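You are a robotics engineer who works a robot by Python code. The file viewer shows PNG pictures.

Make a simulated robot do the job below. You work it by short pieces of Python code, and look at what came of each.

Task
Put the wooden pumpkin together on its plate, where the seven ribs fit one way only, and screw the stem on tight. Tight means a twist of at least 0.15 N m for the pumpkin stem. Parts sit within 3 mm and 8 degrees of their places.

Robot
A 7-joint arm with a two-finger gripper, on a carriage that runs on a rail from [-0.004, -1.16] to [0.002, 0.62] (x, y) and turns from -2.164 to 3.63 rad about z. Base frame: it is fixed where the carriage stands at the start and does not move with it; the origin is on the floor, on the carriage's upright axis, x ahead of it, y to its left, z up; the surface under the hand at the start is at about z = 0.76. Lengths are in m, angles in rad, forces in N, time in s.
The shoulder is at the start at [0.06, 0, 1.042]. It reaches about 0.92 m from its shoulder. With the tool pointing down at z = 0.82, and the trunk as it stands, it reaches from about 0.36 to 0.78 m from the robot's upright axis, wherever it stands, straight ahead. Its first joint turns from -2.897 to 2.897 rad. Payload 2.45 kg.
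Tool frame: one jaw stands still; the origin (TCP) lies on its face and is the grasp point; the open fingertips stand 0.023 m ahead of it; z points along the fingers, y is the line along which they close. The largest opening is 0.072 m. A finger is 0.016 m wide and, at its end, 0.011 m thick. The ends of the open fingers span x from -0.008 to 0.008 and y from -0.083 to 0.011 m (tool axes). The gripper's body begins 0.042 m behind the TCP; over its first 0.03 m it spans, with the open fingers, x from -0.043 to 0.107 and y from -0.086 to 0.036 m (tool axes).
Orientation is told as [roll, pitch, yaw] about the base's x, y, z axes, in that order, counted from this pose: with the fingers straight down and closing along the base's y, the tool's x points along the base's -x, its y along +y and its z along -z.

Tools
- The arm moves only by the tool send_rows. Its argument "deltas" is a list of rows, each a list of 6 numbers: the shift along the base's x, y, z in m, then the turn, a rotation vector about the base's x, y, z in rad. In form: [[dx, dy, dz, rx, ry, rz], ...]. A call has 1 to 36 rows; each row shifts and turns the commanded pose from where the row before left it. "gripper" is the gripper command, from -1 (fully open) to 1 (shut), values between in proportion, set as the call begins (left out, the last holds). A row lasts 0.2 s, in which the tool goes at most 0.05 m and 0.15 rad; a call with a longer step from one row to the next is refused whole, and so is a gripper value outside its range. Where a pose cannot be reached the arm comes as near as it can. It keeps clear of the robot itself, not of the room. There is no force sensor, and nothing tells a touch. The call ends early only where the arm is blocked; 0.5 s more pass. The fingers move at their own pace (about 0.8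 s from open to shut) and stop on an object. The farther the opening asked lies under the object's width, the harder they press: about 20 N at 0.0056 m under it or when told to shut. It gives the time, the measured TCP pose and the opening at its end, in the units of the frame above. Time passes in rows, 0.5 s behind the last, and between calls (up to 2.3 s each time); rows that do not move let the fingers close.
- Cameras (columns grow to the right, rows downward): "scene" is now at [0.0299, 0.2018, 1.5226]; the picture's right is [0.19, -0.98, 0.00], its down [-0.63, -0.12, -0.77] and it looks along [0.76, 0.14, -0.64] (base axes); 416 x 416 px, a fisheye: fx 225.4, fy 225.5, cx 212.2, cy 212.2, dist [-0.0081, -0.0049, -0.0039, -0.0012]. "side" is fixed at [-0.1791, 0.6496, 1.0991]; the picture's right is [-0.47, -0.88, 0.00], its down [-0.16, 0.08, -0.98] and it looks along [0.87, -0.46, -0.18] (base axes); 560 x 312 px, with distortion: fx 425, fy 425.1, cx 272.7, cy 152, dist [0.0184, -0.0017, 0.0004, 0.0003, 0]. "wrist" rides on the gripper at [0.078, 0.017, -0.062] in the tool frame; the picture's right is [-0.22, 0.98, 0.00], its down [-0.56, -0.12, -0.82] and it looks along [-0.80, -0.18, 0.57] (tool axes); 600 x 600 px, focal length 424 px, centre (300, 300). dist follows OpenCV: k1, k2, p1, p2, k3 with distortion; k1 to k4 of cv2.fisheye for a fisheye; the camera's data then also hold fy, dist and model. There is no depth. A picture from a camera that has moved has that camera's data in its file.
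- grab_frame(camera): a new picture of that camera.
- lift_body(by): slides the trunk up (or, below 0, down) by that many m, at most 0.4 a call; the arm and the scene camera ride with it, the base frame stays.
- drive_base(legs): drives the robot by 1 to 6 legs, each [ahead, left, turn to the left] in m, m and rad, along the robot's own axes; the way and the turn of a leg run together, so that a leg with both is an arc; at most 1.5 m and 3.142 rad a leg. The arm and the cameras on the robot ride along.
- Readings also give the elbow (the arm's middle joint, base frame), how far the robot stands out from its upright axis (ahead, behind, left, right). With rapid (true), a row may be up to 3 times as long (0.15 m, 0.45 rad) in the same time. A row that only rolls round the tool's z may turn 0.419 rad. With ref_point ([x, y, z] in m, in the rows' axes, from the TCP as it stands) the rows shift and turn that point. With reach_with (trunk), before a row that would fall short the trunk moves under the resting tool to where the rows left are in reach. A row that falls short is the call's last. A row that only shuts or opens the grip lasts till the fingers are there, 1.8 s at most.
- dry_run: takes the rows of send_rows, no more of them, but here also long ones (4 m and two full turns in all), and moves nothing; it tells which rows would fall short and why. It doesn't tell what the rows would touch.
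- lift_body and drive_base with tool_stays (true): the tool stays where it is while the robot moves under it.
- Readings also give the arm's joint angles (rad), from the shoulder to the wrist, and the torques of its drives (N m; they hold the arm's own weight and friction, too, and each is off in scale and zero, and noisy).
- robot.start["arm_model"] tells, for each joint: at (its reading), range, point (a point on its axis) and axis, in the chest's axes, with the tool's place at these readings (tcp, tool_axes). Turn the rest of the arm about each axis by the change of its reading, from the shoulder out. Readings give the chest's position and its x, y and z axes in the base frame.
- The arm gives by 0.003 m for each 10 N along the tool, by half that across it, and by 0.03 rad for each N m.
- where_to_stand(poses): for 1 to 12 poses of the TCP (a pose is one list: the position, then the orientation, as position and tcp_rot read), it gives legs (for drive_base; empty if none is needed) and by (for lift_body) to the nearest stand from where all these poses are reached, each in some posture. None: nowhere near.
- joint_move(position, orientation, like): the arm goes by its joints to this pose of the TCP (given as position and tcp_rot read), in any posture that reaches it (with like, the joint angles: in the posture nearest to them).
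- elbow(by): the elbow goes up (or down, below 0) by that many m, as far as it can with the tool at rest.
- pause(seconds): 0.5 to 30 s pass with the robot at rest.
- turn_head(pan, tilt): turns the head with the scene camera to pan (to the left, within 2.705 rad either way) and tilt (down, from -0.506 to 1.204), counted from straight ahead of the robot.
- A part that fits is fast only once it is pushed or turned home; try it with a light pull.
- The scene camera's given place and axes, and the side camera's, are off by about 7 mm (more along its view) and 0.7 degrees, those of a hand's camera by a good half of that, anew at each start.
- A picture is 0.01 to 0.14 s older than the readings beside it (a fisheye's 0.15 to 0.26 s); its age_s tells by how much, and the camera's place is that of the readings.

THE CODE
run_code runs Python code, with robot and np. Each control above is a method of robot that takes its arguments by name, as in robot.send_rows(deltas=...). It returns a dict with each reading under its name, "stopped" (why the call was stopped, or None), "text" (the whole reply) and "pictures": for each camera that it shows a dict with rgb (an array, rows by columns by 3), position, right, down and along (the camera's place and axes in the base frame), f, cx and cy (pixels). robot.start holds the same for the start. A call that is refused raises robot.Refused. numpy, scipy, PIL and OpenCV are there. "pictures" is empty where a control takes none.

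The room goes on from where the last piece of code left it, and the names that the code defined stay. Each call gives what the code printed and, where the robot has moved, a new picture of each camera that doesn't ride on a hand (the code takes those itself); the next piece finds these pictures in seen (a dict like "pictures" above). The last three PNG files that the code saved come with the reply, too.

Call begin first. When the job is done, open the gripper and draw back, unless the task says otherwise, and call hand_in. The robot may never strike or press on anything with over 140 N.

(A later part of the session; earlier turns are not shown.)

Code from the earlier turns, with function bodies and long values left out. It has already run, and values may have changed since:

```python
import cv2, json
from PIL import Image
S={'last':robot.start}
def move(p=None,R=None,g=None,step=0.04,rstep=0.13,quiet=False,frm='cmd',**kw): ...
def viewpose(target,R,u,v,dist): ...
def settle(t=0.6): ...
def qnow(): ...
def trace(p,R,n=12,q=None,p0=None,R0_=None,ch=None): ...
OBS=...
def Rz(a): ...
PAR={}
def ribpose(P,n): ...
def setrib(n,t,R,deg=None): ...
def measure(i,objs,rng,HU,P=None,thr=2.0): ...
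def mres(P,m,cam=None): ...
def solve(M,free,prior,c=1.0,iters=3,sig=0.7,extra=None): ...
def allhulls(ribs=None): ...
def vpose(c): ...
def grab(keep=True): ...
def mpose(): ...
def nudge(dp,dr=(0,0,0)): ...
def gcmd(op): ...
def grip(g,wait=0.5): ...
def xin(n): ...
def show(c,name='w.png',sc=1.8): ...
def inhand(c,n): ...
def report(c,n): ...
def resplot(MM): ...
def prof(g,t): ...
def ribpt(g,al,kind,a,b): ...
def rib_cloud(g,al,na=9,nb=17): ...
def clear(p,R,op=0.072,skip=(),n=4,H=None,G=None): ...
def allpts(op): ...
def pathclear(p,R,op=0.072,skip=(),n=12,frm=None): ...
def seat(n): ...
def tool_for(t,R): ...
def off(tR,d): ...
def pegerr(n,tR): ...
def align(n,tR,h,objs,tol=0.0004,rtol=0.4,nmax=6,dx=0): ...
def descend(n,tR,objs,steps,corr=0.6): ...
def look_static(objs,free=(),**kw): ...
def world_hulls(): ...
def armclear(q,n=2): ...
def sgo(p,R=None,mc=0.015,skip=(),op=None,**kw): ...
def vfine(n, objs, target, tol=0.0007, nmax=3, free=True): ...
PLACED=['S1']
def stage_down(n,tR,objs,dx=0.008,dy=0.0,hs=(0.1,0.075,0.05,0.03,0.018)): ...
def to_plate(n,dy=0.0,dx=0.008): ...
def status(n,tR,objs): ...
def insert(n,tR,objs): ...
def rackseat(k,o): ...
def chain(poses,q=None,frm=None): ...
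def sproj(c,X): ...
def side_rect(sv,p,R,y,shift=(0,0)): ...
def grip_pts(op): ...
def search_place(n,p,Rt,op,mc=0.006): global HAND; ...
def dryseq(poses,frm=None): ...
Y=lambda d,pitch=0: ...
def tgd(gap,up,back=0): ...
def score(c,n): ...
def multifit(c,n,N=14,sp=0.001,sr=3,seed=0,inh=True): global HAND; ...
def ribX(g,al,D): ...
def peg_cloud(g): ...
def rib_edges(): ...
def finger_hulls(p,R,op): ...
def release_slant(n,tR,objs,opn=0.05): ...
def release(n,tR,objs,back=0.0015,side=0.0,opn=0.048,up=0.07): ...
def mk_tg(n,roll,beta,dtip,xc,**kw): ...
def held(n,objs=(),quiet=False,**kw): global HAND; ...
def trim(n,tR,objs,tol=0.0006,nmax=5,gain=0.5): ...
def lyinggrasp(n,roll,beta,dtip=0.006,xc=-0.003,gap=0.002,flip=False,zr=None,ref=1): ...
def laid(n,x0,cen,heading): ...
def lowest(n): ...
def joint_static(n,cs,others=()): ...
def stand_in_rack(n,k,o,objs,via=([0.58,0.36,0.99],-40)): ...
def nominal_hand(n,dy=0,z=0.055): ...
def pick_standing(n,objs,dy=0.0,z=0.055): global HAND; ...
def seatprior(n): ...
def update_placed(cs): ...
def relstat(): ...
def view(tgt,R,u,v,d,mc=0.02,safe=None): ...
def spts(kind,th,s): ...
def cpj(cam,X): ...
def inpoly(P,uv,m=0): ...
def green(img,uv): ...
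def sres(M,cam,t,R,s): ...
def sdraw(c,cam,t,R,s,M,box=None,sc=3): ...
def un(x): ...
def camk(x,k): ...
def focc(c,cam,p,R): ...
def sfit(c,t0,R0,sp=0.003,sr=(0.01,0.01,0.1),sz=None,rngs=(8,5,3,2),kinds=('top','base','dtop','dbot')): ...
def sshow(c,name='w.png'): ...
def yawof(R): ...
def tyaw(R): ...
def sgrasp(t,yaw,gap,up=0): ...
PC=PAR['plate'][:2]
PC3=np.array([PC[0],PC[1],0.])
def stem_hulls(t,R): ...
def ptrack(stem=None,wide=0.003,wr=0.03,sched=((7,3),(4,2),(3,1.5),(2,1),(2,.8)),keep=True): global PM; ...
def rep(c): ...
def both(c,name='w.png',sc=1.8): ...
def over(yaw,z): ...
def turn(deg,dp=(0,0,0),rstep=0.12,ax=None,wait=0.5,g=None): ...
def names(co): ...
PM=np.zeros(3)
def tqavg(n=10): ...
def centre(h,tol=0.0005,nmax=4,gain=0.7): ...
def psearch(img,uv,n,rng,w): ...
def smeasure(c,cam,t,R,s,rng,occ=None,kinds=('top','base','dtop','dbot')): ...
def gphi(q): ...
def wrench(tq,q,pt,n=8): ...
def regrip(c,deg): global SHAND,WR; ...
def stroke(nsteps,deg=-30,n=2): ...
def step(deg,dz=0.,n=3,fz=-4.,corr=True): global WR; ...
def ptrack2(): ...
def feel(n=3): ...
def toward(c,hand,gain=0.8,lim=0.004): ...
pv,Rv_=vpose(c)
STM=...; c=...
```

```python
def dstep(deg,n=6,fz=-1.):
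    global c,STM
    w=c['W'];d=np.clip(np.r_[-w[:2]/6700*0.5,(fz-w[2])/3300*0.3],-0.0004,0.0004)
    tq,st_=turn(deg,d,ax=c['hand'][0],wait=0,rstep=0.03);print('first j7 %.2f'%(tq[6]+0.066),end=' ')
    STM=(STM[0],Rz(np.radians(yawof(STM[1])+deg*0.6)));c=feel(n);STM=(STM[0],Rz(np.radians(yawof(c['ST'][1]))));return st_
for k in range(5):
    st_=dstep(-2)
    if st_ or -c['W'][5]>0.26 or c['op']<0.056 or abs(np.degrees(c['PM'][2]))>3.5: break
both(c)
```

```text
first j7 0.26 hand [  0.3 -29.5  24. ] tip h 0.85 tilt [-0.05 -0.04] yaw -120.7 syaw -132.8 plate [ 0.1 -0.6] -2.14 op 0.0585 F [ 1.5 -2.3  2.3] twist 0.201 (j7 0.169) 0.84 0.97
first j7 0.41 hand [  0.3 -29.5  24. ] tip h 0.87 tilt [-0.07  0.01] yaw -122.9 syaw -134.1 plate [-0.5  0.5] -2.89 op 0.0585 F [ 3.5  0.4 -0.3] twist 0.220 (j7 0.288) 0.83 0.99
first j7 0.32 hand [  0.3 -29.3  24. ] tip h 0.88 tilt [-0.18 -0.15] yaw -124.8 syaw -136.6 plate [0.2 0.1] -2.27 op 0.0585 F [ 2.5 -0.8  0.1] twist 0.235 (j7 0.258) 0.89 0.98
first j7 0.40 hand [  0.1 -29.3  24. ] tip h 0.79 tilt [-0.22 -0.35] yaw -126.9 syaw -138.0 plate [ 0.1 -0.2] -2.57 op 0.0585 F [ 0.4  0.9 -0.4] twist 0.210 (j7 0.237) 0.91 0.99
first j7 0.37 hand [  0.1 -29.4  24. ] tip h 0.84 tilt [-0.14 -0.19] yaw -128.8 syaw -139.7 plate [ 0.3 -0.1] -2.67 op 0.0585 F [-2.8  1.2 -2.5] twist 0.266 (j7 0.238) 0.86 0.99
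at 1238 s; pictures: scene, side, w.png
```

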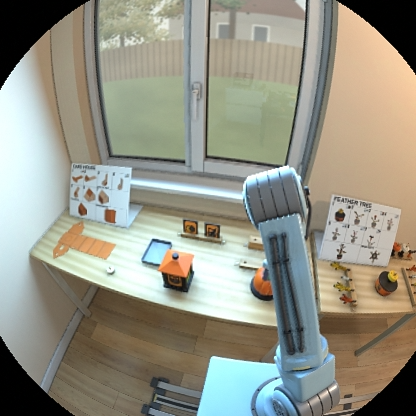

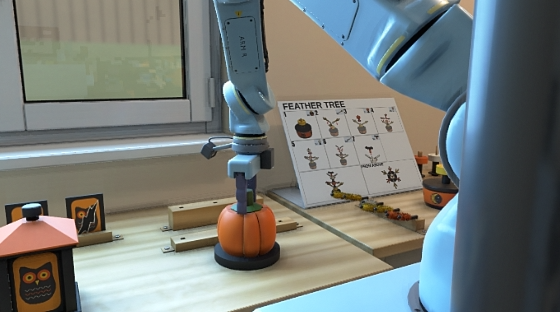

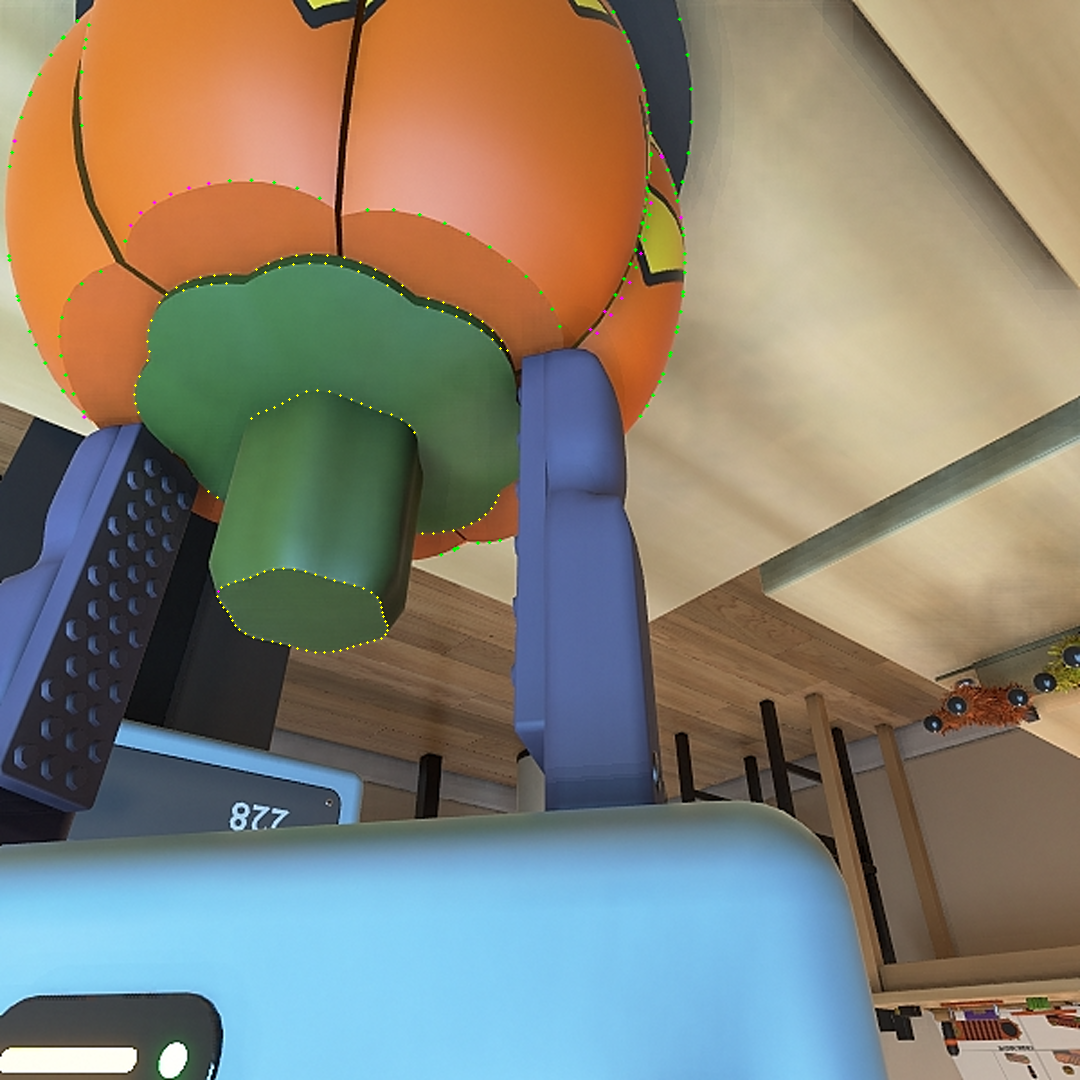

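```python
grip(-1,0.6);p,R=mpose();nudge(R[:,1]*0.002+[0,0,0.002]);c=feel(2)
S['cmd']=mpose();p,R=S['cmd'];move(p+R[:,1]*0.003+[0,0,0.015],step=0.005,quiet=True);move(S['cmd'][0]+[0,0,0.05],step=0.02,quiet=True);settle()
OBS['stem']=([PC[0]-0.031,PC[1]-0.031,0.85],[PC[0]+0.031,PC[1]+0.031,0.889])
TG=PC3+[0,0,0.81]
for yaw,pitch,u,v,d in [(-170,0,430,170,0.22),(-170,-15,430,170,0.22),(-100,0,430,170,0.22),(-30,0,430,170,0.22),(40,0,430,170,0.22),(110,0,430,170,0.22),(170,0,430,170,0.22)]:
    R=Y(yaw,pitch);p=viewpose(TG,R,u,v,d);print(yaw,pitch,np.round(p,3),clear(p,R,0.072,n=2),np.round(trace(p,R)[0],2))
```

```text
opening 0.072
hand [ -0.1 -31.3  25.9] tip h 2.72 tilt [-0.18 -0.09] yaw -129.2 syaw -140.5 plate [-0.2  0.2] -2.21 op 0.0720 F [-0.2 -0.2 -0.9] twist 0.026 (j7 0.017) 0.84 0.99
-170 0 [0.566 0.403 0.914] [(0.0224, 'fix', 'stem'), (0.0338, 'body', 'rod')] [-0.81  0.91 -0.9   1.78  0.6   1.08  2.2 ]
-170 -15 [0.59  0.407 0.895] [(0.0312, 'body', 'S1'), (0.0349, 'fix', 'c')] [-0.7   1.06 -0.87  1.48  0.32  1.49  2.22]
-100 0 [0.475 0.413 0.914] [(0.029, 'fix', 'stem'), (0.0338, 'body', 'rod')] [-0.74  0.64 -0.57  2.08  0.44  0.68  1.31]
-30 0 [0.434 0.332 0.914] [(0.0338, 'body', 'rod'), (0.0342, 'fix', 'S1')] [-0.3   0.49 -0.21  2.28  0.14  0.46  0.3 ]
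40 0 [0.497 0.266 0.914] [(0.033, 'fix', 'stem'), (0.0338, 'body', 'rod')] [ 0.12  0.57  0.11  2.08 -0.27  0.58 -0.76]
110 0 [0.581 0.302 0.914] [(0.0243, 'fix', 'stem'), (0.033, 'fix', 'b')] [-0.8   1.28 -1.42  1.77  0.82  1.64  2.95]
170 0 [0.583 0.381 0.914] [(0.029, 'fix', 'stem'), (0.0307, 'fix', 'c')] [-0.79  0.97 -0.99  1.73  0.64  1.18  2.44]
at 1244 s; pictures: scene, side
```

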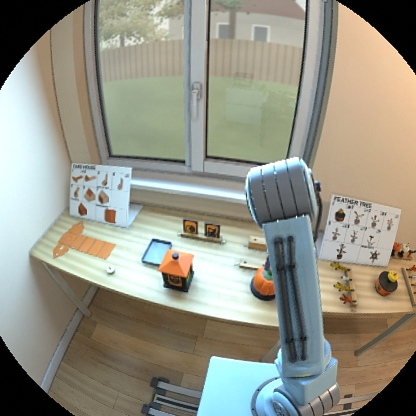

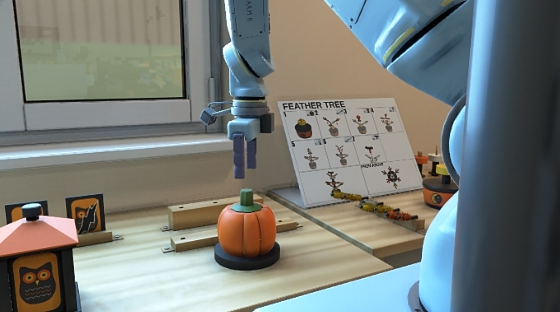

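```python
FS=[]
for yaw in (-170,-100,-30,40,110):
    R=Y(yaw);p=viewpose(TG,R,330,130,0.225);p[2]=max(p[2],0.935)
    sgo(p,R,mc=0.015,step=0.025,rstep=0.12);FS.append(grab())
Image.fromarray(np.vstack([np.hstack([s['rgb'][:330] for s in FS[:3]]),np.hstack([s['rgb'][:330] for s in FS[3:]]+[np.zeros((330,600,3),np.uint8)])])).save('a.png')
import copy;PAR_BK=copy.deepcopy(PAR)
stp=(np.r_[PC,0.8539],Rz(np.radians(-142.7)))
for n in PLACED:
    t,R=ribpose(PAR,n);Q=Rz(np.radians(-1.2));setrib(n,PC3+Q@(t-PC3),Q@R)
pr={n:(None,np.r_[[0.002]*3,[0.05]*3]) for n in PLACED}
for s in FS: PAR['v%d'%s['id']]=np.zeros(6);pr['v%d'%s['id']]=(np.zeros(6),np.r_[[0.0004]*3,[0.001]*3])
for rng,c_ in ((5,2),(4,2),(3,1.5),(2,1),(2,.8)):
    M=[]
    for s in FS:
        HU=allhulls();HU['fing']=finger_hulls(*vpose(s),s['op']);HU['stem']=stem_hulls(*stp);s['M']=measure(s['id'],PLACED+['plate','rack1','rack2'],rng,HU);M+=s['M']
    solve(M,list(pr),pr,c=c_,iters=2)
for n in PLACED:
    e,er=pegerr(n,seat(n));t,R=ribpose(PAR,n);ts,Rs=seat(n);top=np.array([0.03,0,0.078]);print(n,'peg',np.round(e*1000,1),'rot',np.round(np.degrees(er),1),'top',np.round(Rs.T@(t+R@top-ts-Rs@top)*1000,1))
print([round(float(np.mean(np.abs(np.concatenate([mres(PAR,m) for m in s['M']]))<1)),2) for s in FS])
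for s in FS: t,Rs=sfit(s,*stp);print(np.round((t-[PC[0],PC[1],0.854])*1000,2),round(yawof(Rs),1),s['sfit'])
show(FS[0])
```

```text
at [0.557  0.3563 0.9347] err [ 0.5  0.  -0.9] [ 0.    0.02 -0.21] clear (0.0241, 'fix', 'stem') q [-0.76  0.84 -0.92  1.83  0.56  1.07  2.12]
at [0.5155 0.3888 0.9368] err [-0.5  0.1  1.1] [-0.    0.01 -0.19] clear (0.0237, 'fix', 'stem') q [-0.66  0.65 -0.6   1.96  0.34  0.82  1.27]
at [0.4716 0.3602 0.9346] err [ 0.  -1.4 -1.1] [ 0.48 -0.11 -0.52] clear (0.0237, 'fix', 'stem') q [-0.37  0.51 -0.24  2.13  0.09  0.61  0.34]
at [0.4821 0.3101 0.9353] err [ 0.2 -0.6 -0.4] [ 0.09  0.28 -0.42] clear (0.0237, 'fix', 'stem') q [ 0.01  0.5   0.1   2.12 -0.25  0.61 -0.68]
at [0.5343 0.301  0.9351] err [ 1.1 -1.9 -0.6] [-0.3   0.15 -0.58] clear (0.0237, 'fix', 'stem') q [ 0.26  0.62  0.41  1.94 -0.59  0.77 -1.7 ]
Traceback (most recent call last):
  File "code136", line 15, in <module>
    HU=allhulls();HU['fing']=finger_hulls(*vpose(s),s['op']);HU['stem']=stem_hulls(*stp);s['M']=measure(s['id'],PLACED+['plate','rack1','rack2'],rng,HU);M+=s['M']
                                                                                                ~~~~~~~^^^^^^^^^^^^^^^^^^^^^^^^^^^^^^^^^^^^^^^^^^^^^^^^^
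  File "code22", line 123, in ribpose
    def ribpose(P,n): return P[n][:3],Rv(P[n][3:6])
                             ~^^^
KeyError: 'rack2'
at 1259 s; pictures: scene, side, a.png
```

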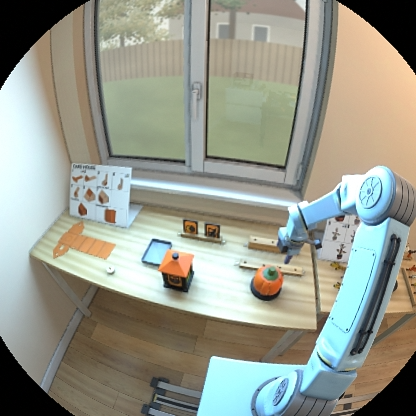

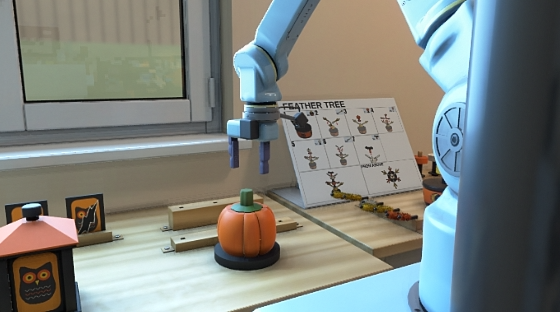

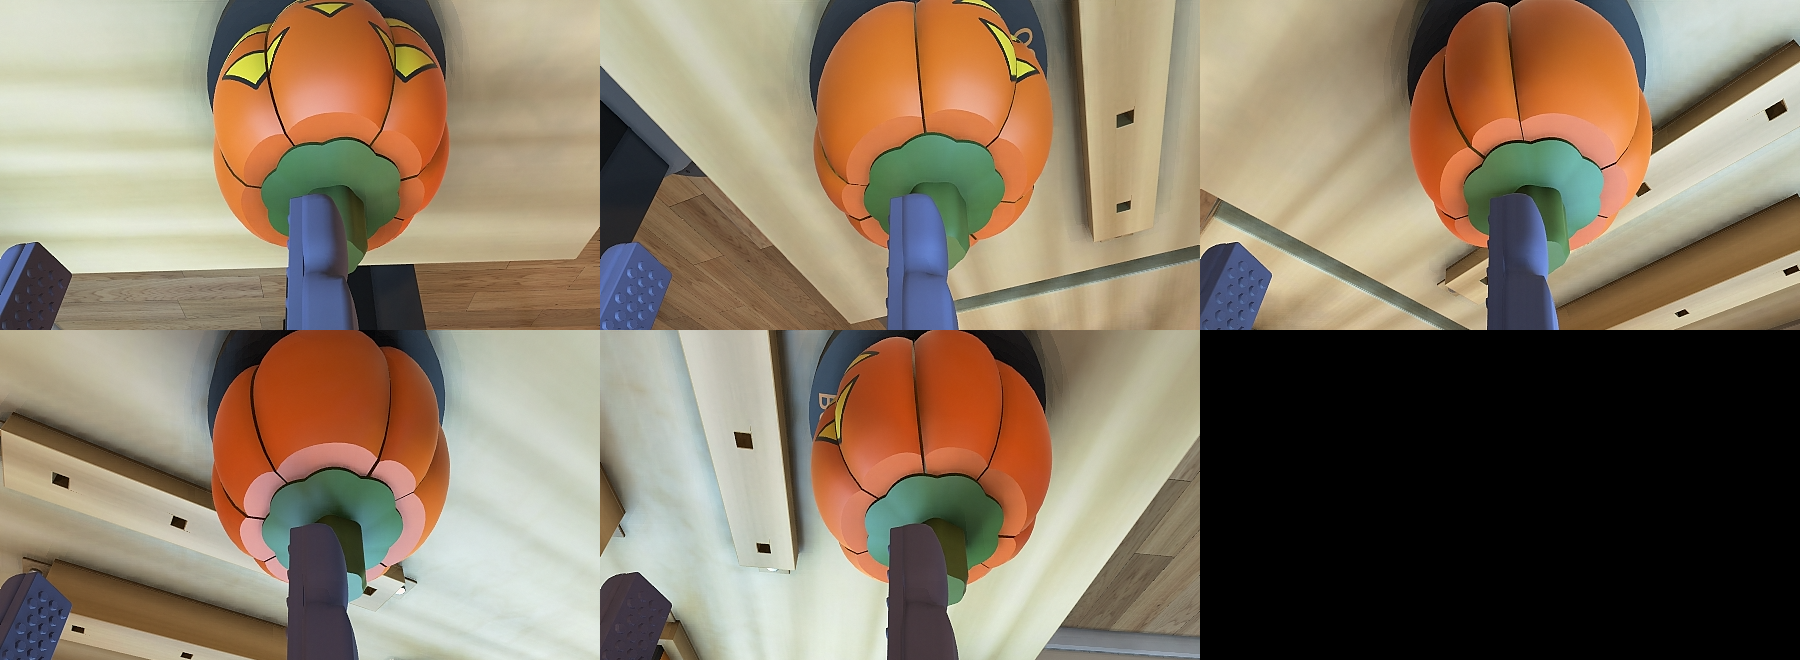

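```python
def survey(FS):
    pr={n:(None,np.r_[[0.002]*3,[0.05]*3]) for n in PLACED}
    for s in FS: PAR.setdefault('v%d'%s['id'],np.zeros(6));pr['v%d'%s['id']]=(np.zeros(6),np.r_[[0.0004]*3,[0.001]*3])
    for rng,c_ in ((5,2),(4,2),(3,1.5),(2,1),(2,.8)):
        M=[]
        for s in FS:
            HU=allhulls();HU['fing']=finger_hulls(*vpose(s),s['op']);HU['stem']=stem_hulls(*stp);s['M']=measure(s['id'],PLACED+['plate','rack1'],rng,HU);M+=s['M']
        solve(M,list(pr),pr,c=c_,iters=2)
    for n in PLACED:
        e,er=pegerr(n,seat(n));t,R=ribpose(PAR,n);ts,Rs=seat(n);top=np.array([0.03,0,0.078]);mid=np.array([0.038,0,0.039]);print(n,'peg',np.round(e*1000,1),'rot',np.round(np.degrees(er),1),'mid',np.round(Rs.T@(t+R@mid-ts-Rs@mid)*1000,1),'top',np.round(Rs.T@(t+R@top-ts-Rs@top)*1000,1))
    print([round(float(np.mean(np.abs(np.concatenate([mres(PAR,m) for m in s['M']]))<1)),2) for s in FS])
    for s in FS: t,Rs=sfit(s,*stp);print(np.round((t-[PC[0],PC[1],0.854])*1000,2),round(yawof(Rs),1),s['sfit'])
survey(FS);show(FS[1])
```

```text
S1 peg [ 0.6 -0.7  0.3] rot [ 0.1 -0.3 -0.1] mid [ 0.3 -0.8  0.3] top [ 0.1 -0.9  0.3]
S3 peg [ 0.2 -0.7  0.3] rot [ 0.  -0.2 -1. ] mid [ 0.  -0.8  0.3] top [-0.1 -0.7  0.3]
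d peg [ 0.3 -0.7  0.3] rot [ 0.4 -0.4  0. ] mid [-0.1 -1.   0.3] top [-0.3 -1.2  0.3]
a peg [ 0.7 -0.9  0.3] rot [-0.  -0.2 -0.7] mid [ 0.6 -1.   0.3] top [ 0.4 -0.9  0.3]
b peg [ 0.2 -0.9  0.3] rot [ 0.  -0.3 -0.6] mid [-0.  -1.   0.4] top [-0.2 -1.   0.3]
S2 peg [ 0.2 -0.9  0.3] rot [ 0.1 -0.2 -0.8] mid [-0.  -1.1  0.3] top [-0.2 -1.1  0.3]
c peg [-0.  -1.   0.3] rot [-0.1 -0.1 -0.9] mid [-0.2 -1.   0.3] top [-0.2 -0.8  0.3]
[0.98, 0.97, 0.97, 1.0, 0.97]
[-0.07 -0.18  0.24] -142.5 (110, 0.97)
[ 0.08 -0.32  0.23] -142.6 (117, 0.99)
[ 0.32 -0.35  0.13] -142.6 (109, 0.99)
[ 0.29 -0.07  0.16] -142.7 (110, 0.99)
[0.09 0.02 0.22] -142.8 (106, 0.97)
at 1259 s; pictures: w.png
```

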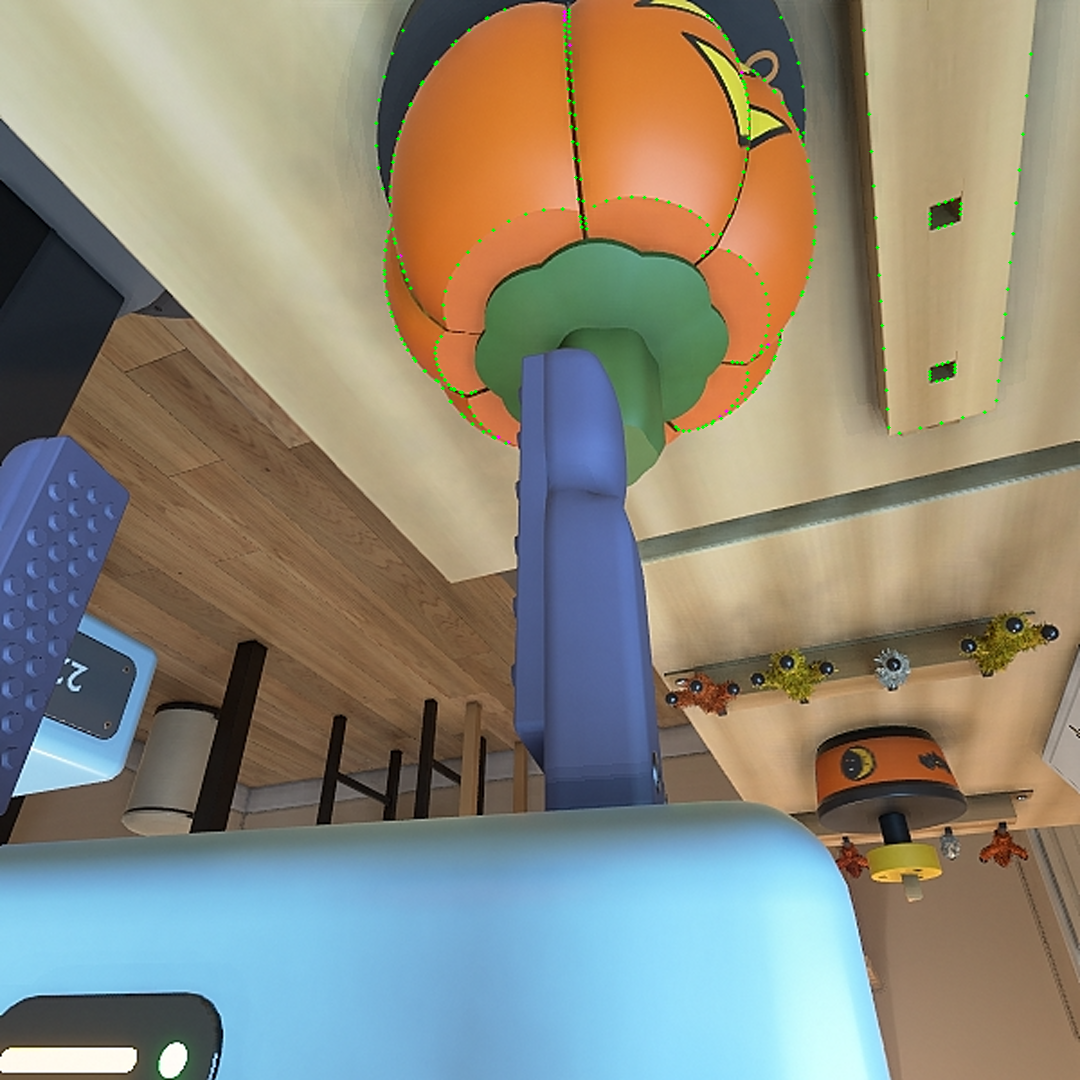

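```python
sgo([0.5,0.3,1.02],Y(55),step=0.03);sgo([0.47,0.28,1.05],Y(0),step=0.03);settle(2)
c=grab();print(S['last']['opening'])
a=robot.start['pictures']['side']['rgb'];b=robot.grab_frame(camera='side')['pictures']['side']['rgb']
Image.fromarray(cv2.resize(np.vstack([a,b]),None,fx=2,fy=2,interpolation=cv2.INTER_CUBIC)).save('a.png')
a=robot.start['pictures']['scene']['rgb'];b=robot.grab_frame(camera='scene')['pictures']['scene']['rgb']
Image.fromarray(cv2.resize(np.hstack([a,b]),None,fx=2,fy=2,interpolation=cv2.INTER_CUBIC)).save('b.png')
```

```text
at [0.5    0.2976 1.0185] err [ 0.  -2.4 -1.5] [-0.04  0.13 -0.31] clear (0.0308, 'fix', 'stem') q [ 0.14  0.39  0.22  1.98 -0.36  0.92 -1.04]
at [0.4695 0.2791 1.049 ] err [-0.5 -0.9 -1. ] [ 0.15  0.12 -0.25] clear (0.1105, 'fix', 'stem') q [ 0.02  0.27  0.01  2.04 -0.26  0.97 -0.25]
0.072
at 1267 s; pictures: scene, side, a.png, b.png
```

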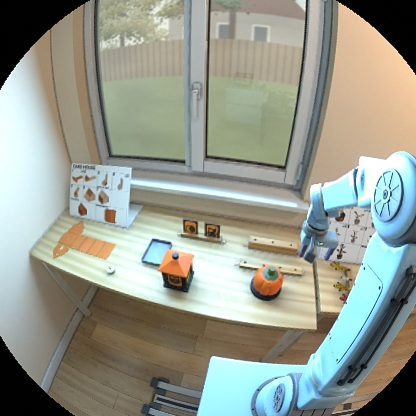

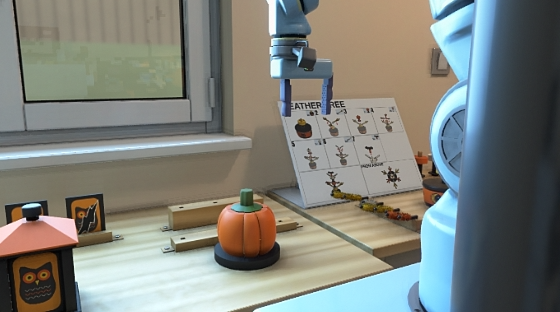

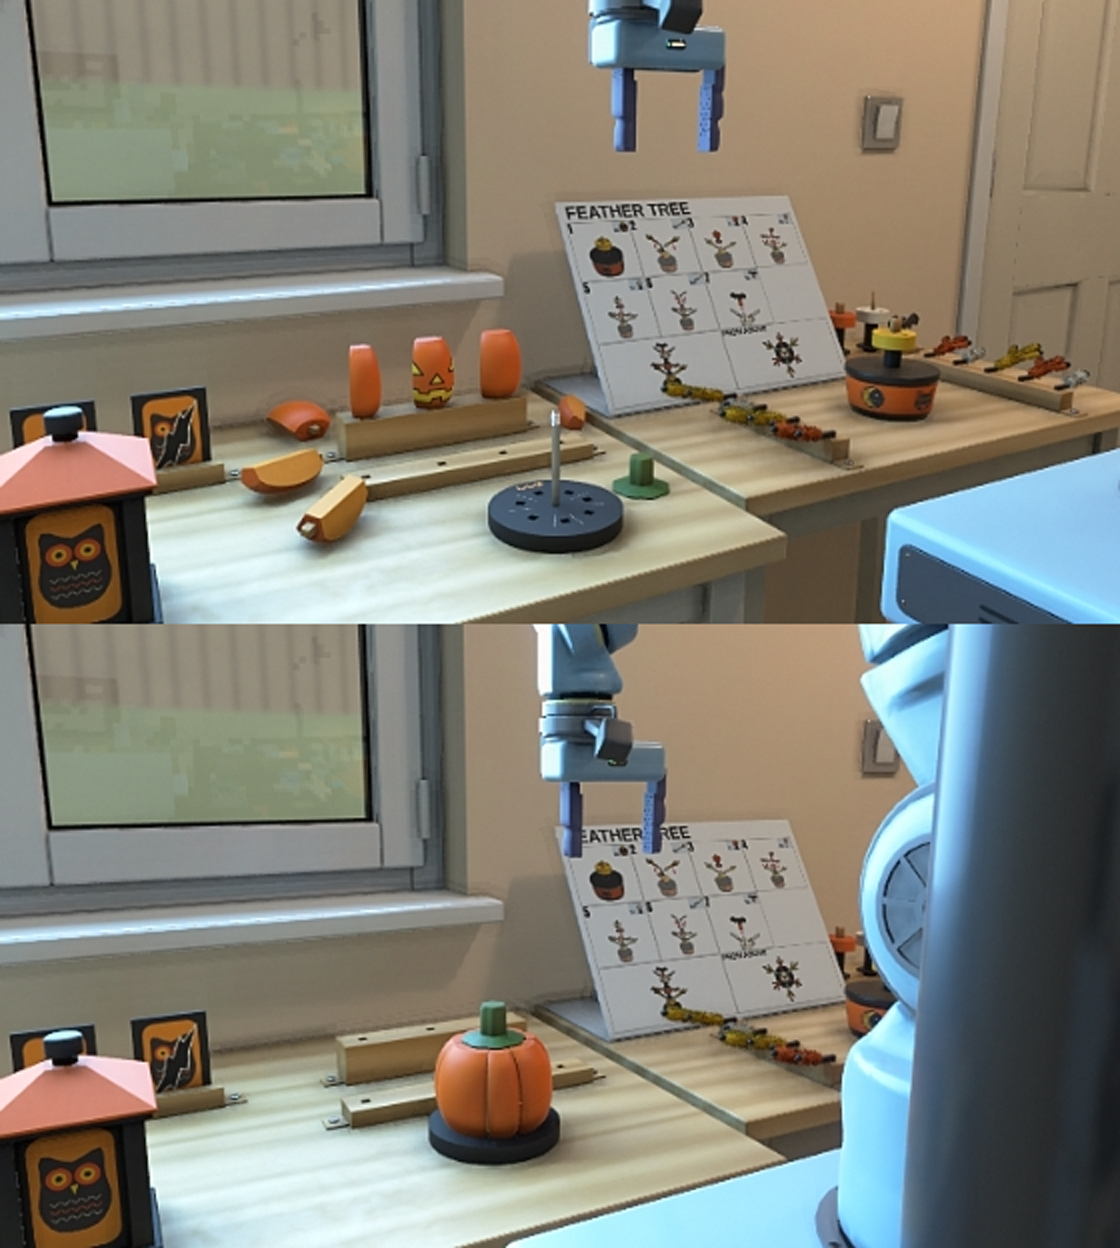

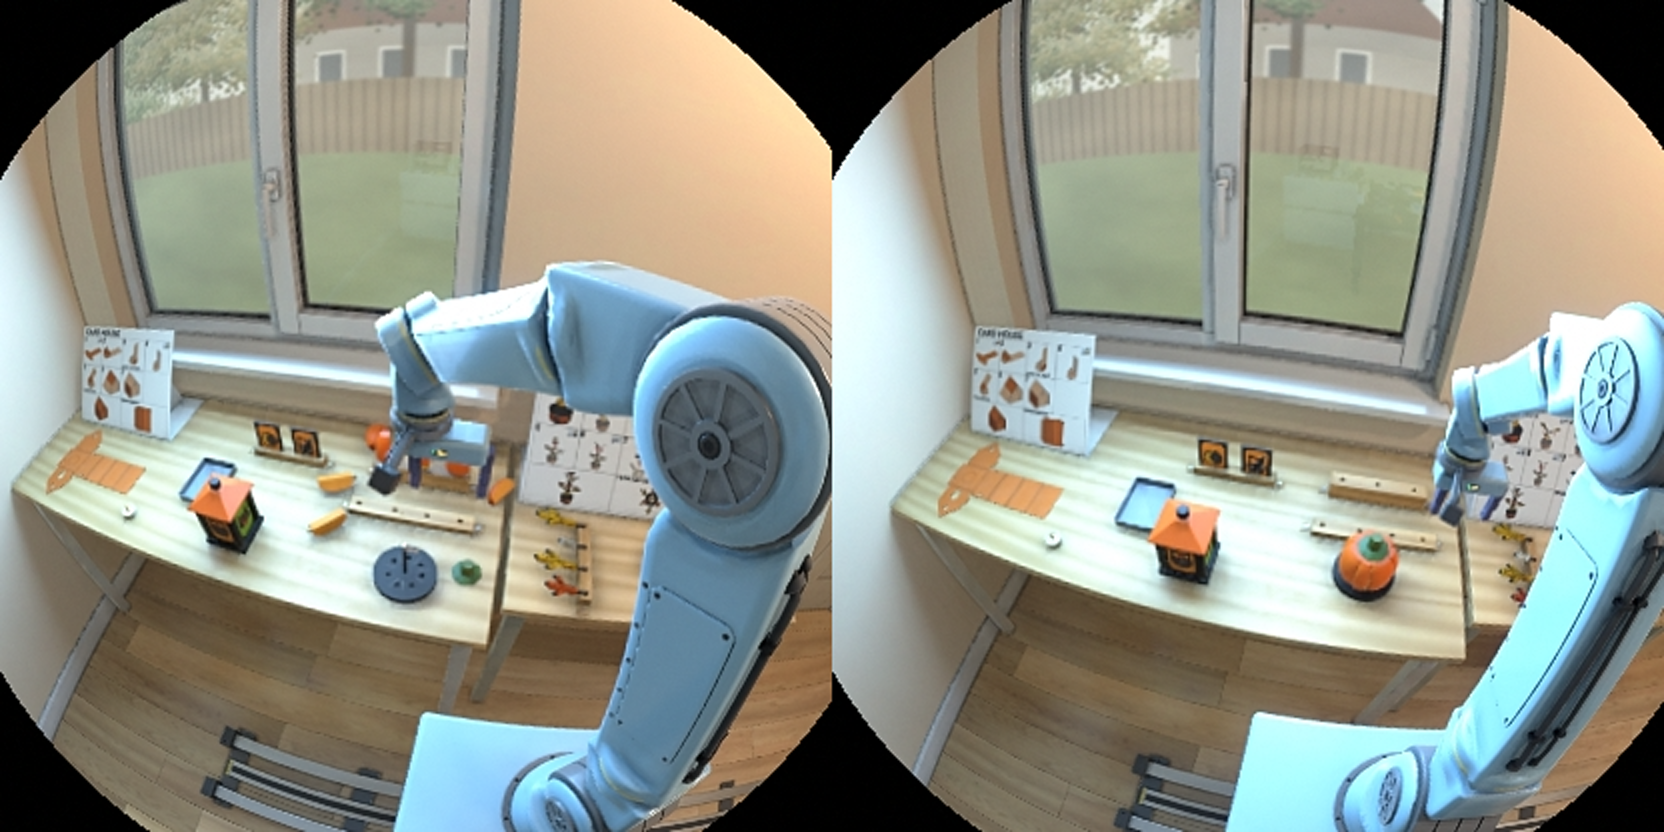

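Request:
hand_in()

```text
Handed in.
```

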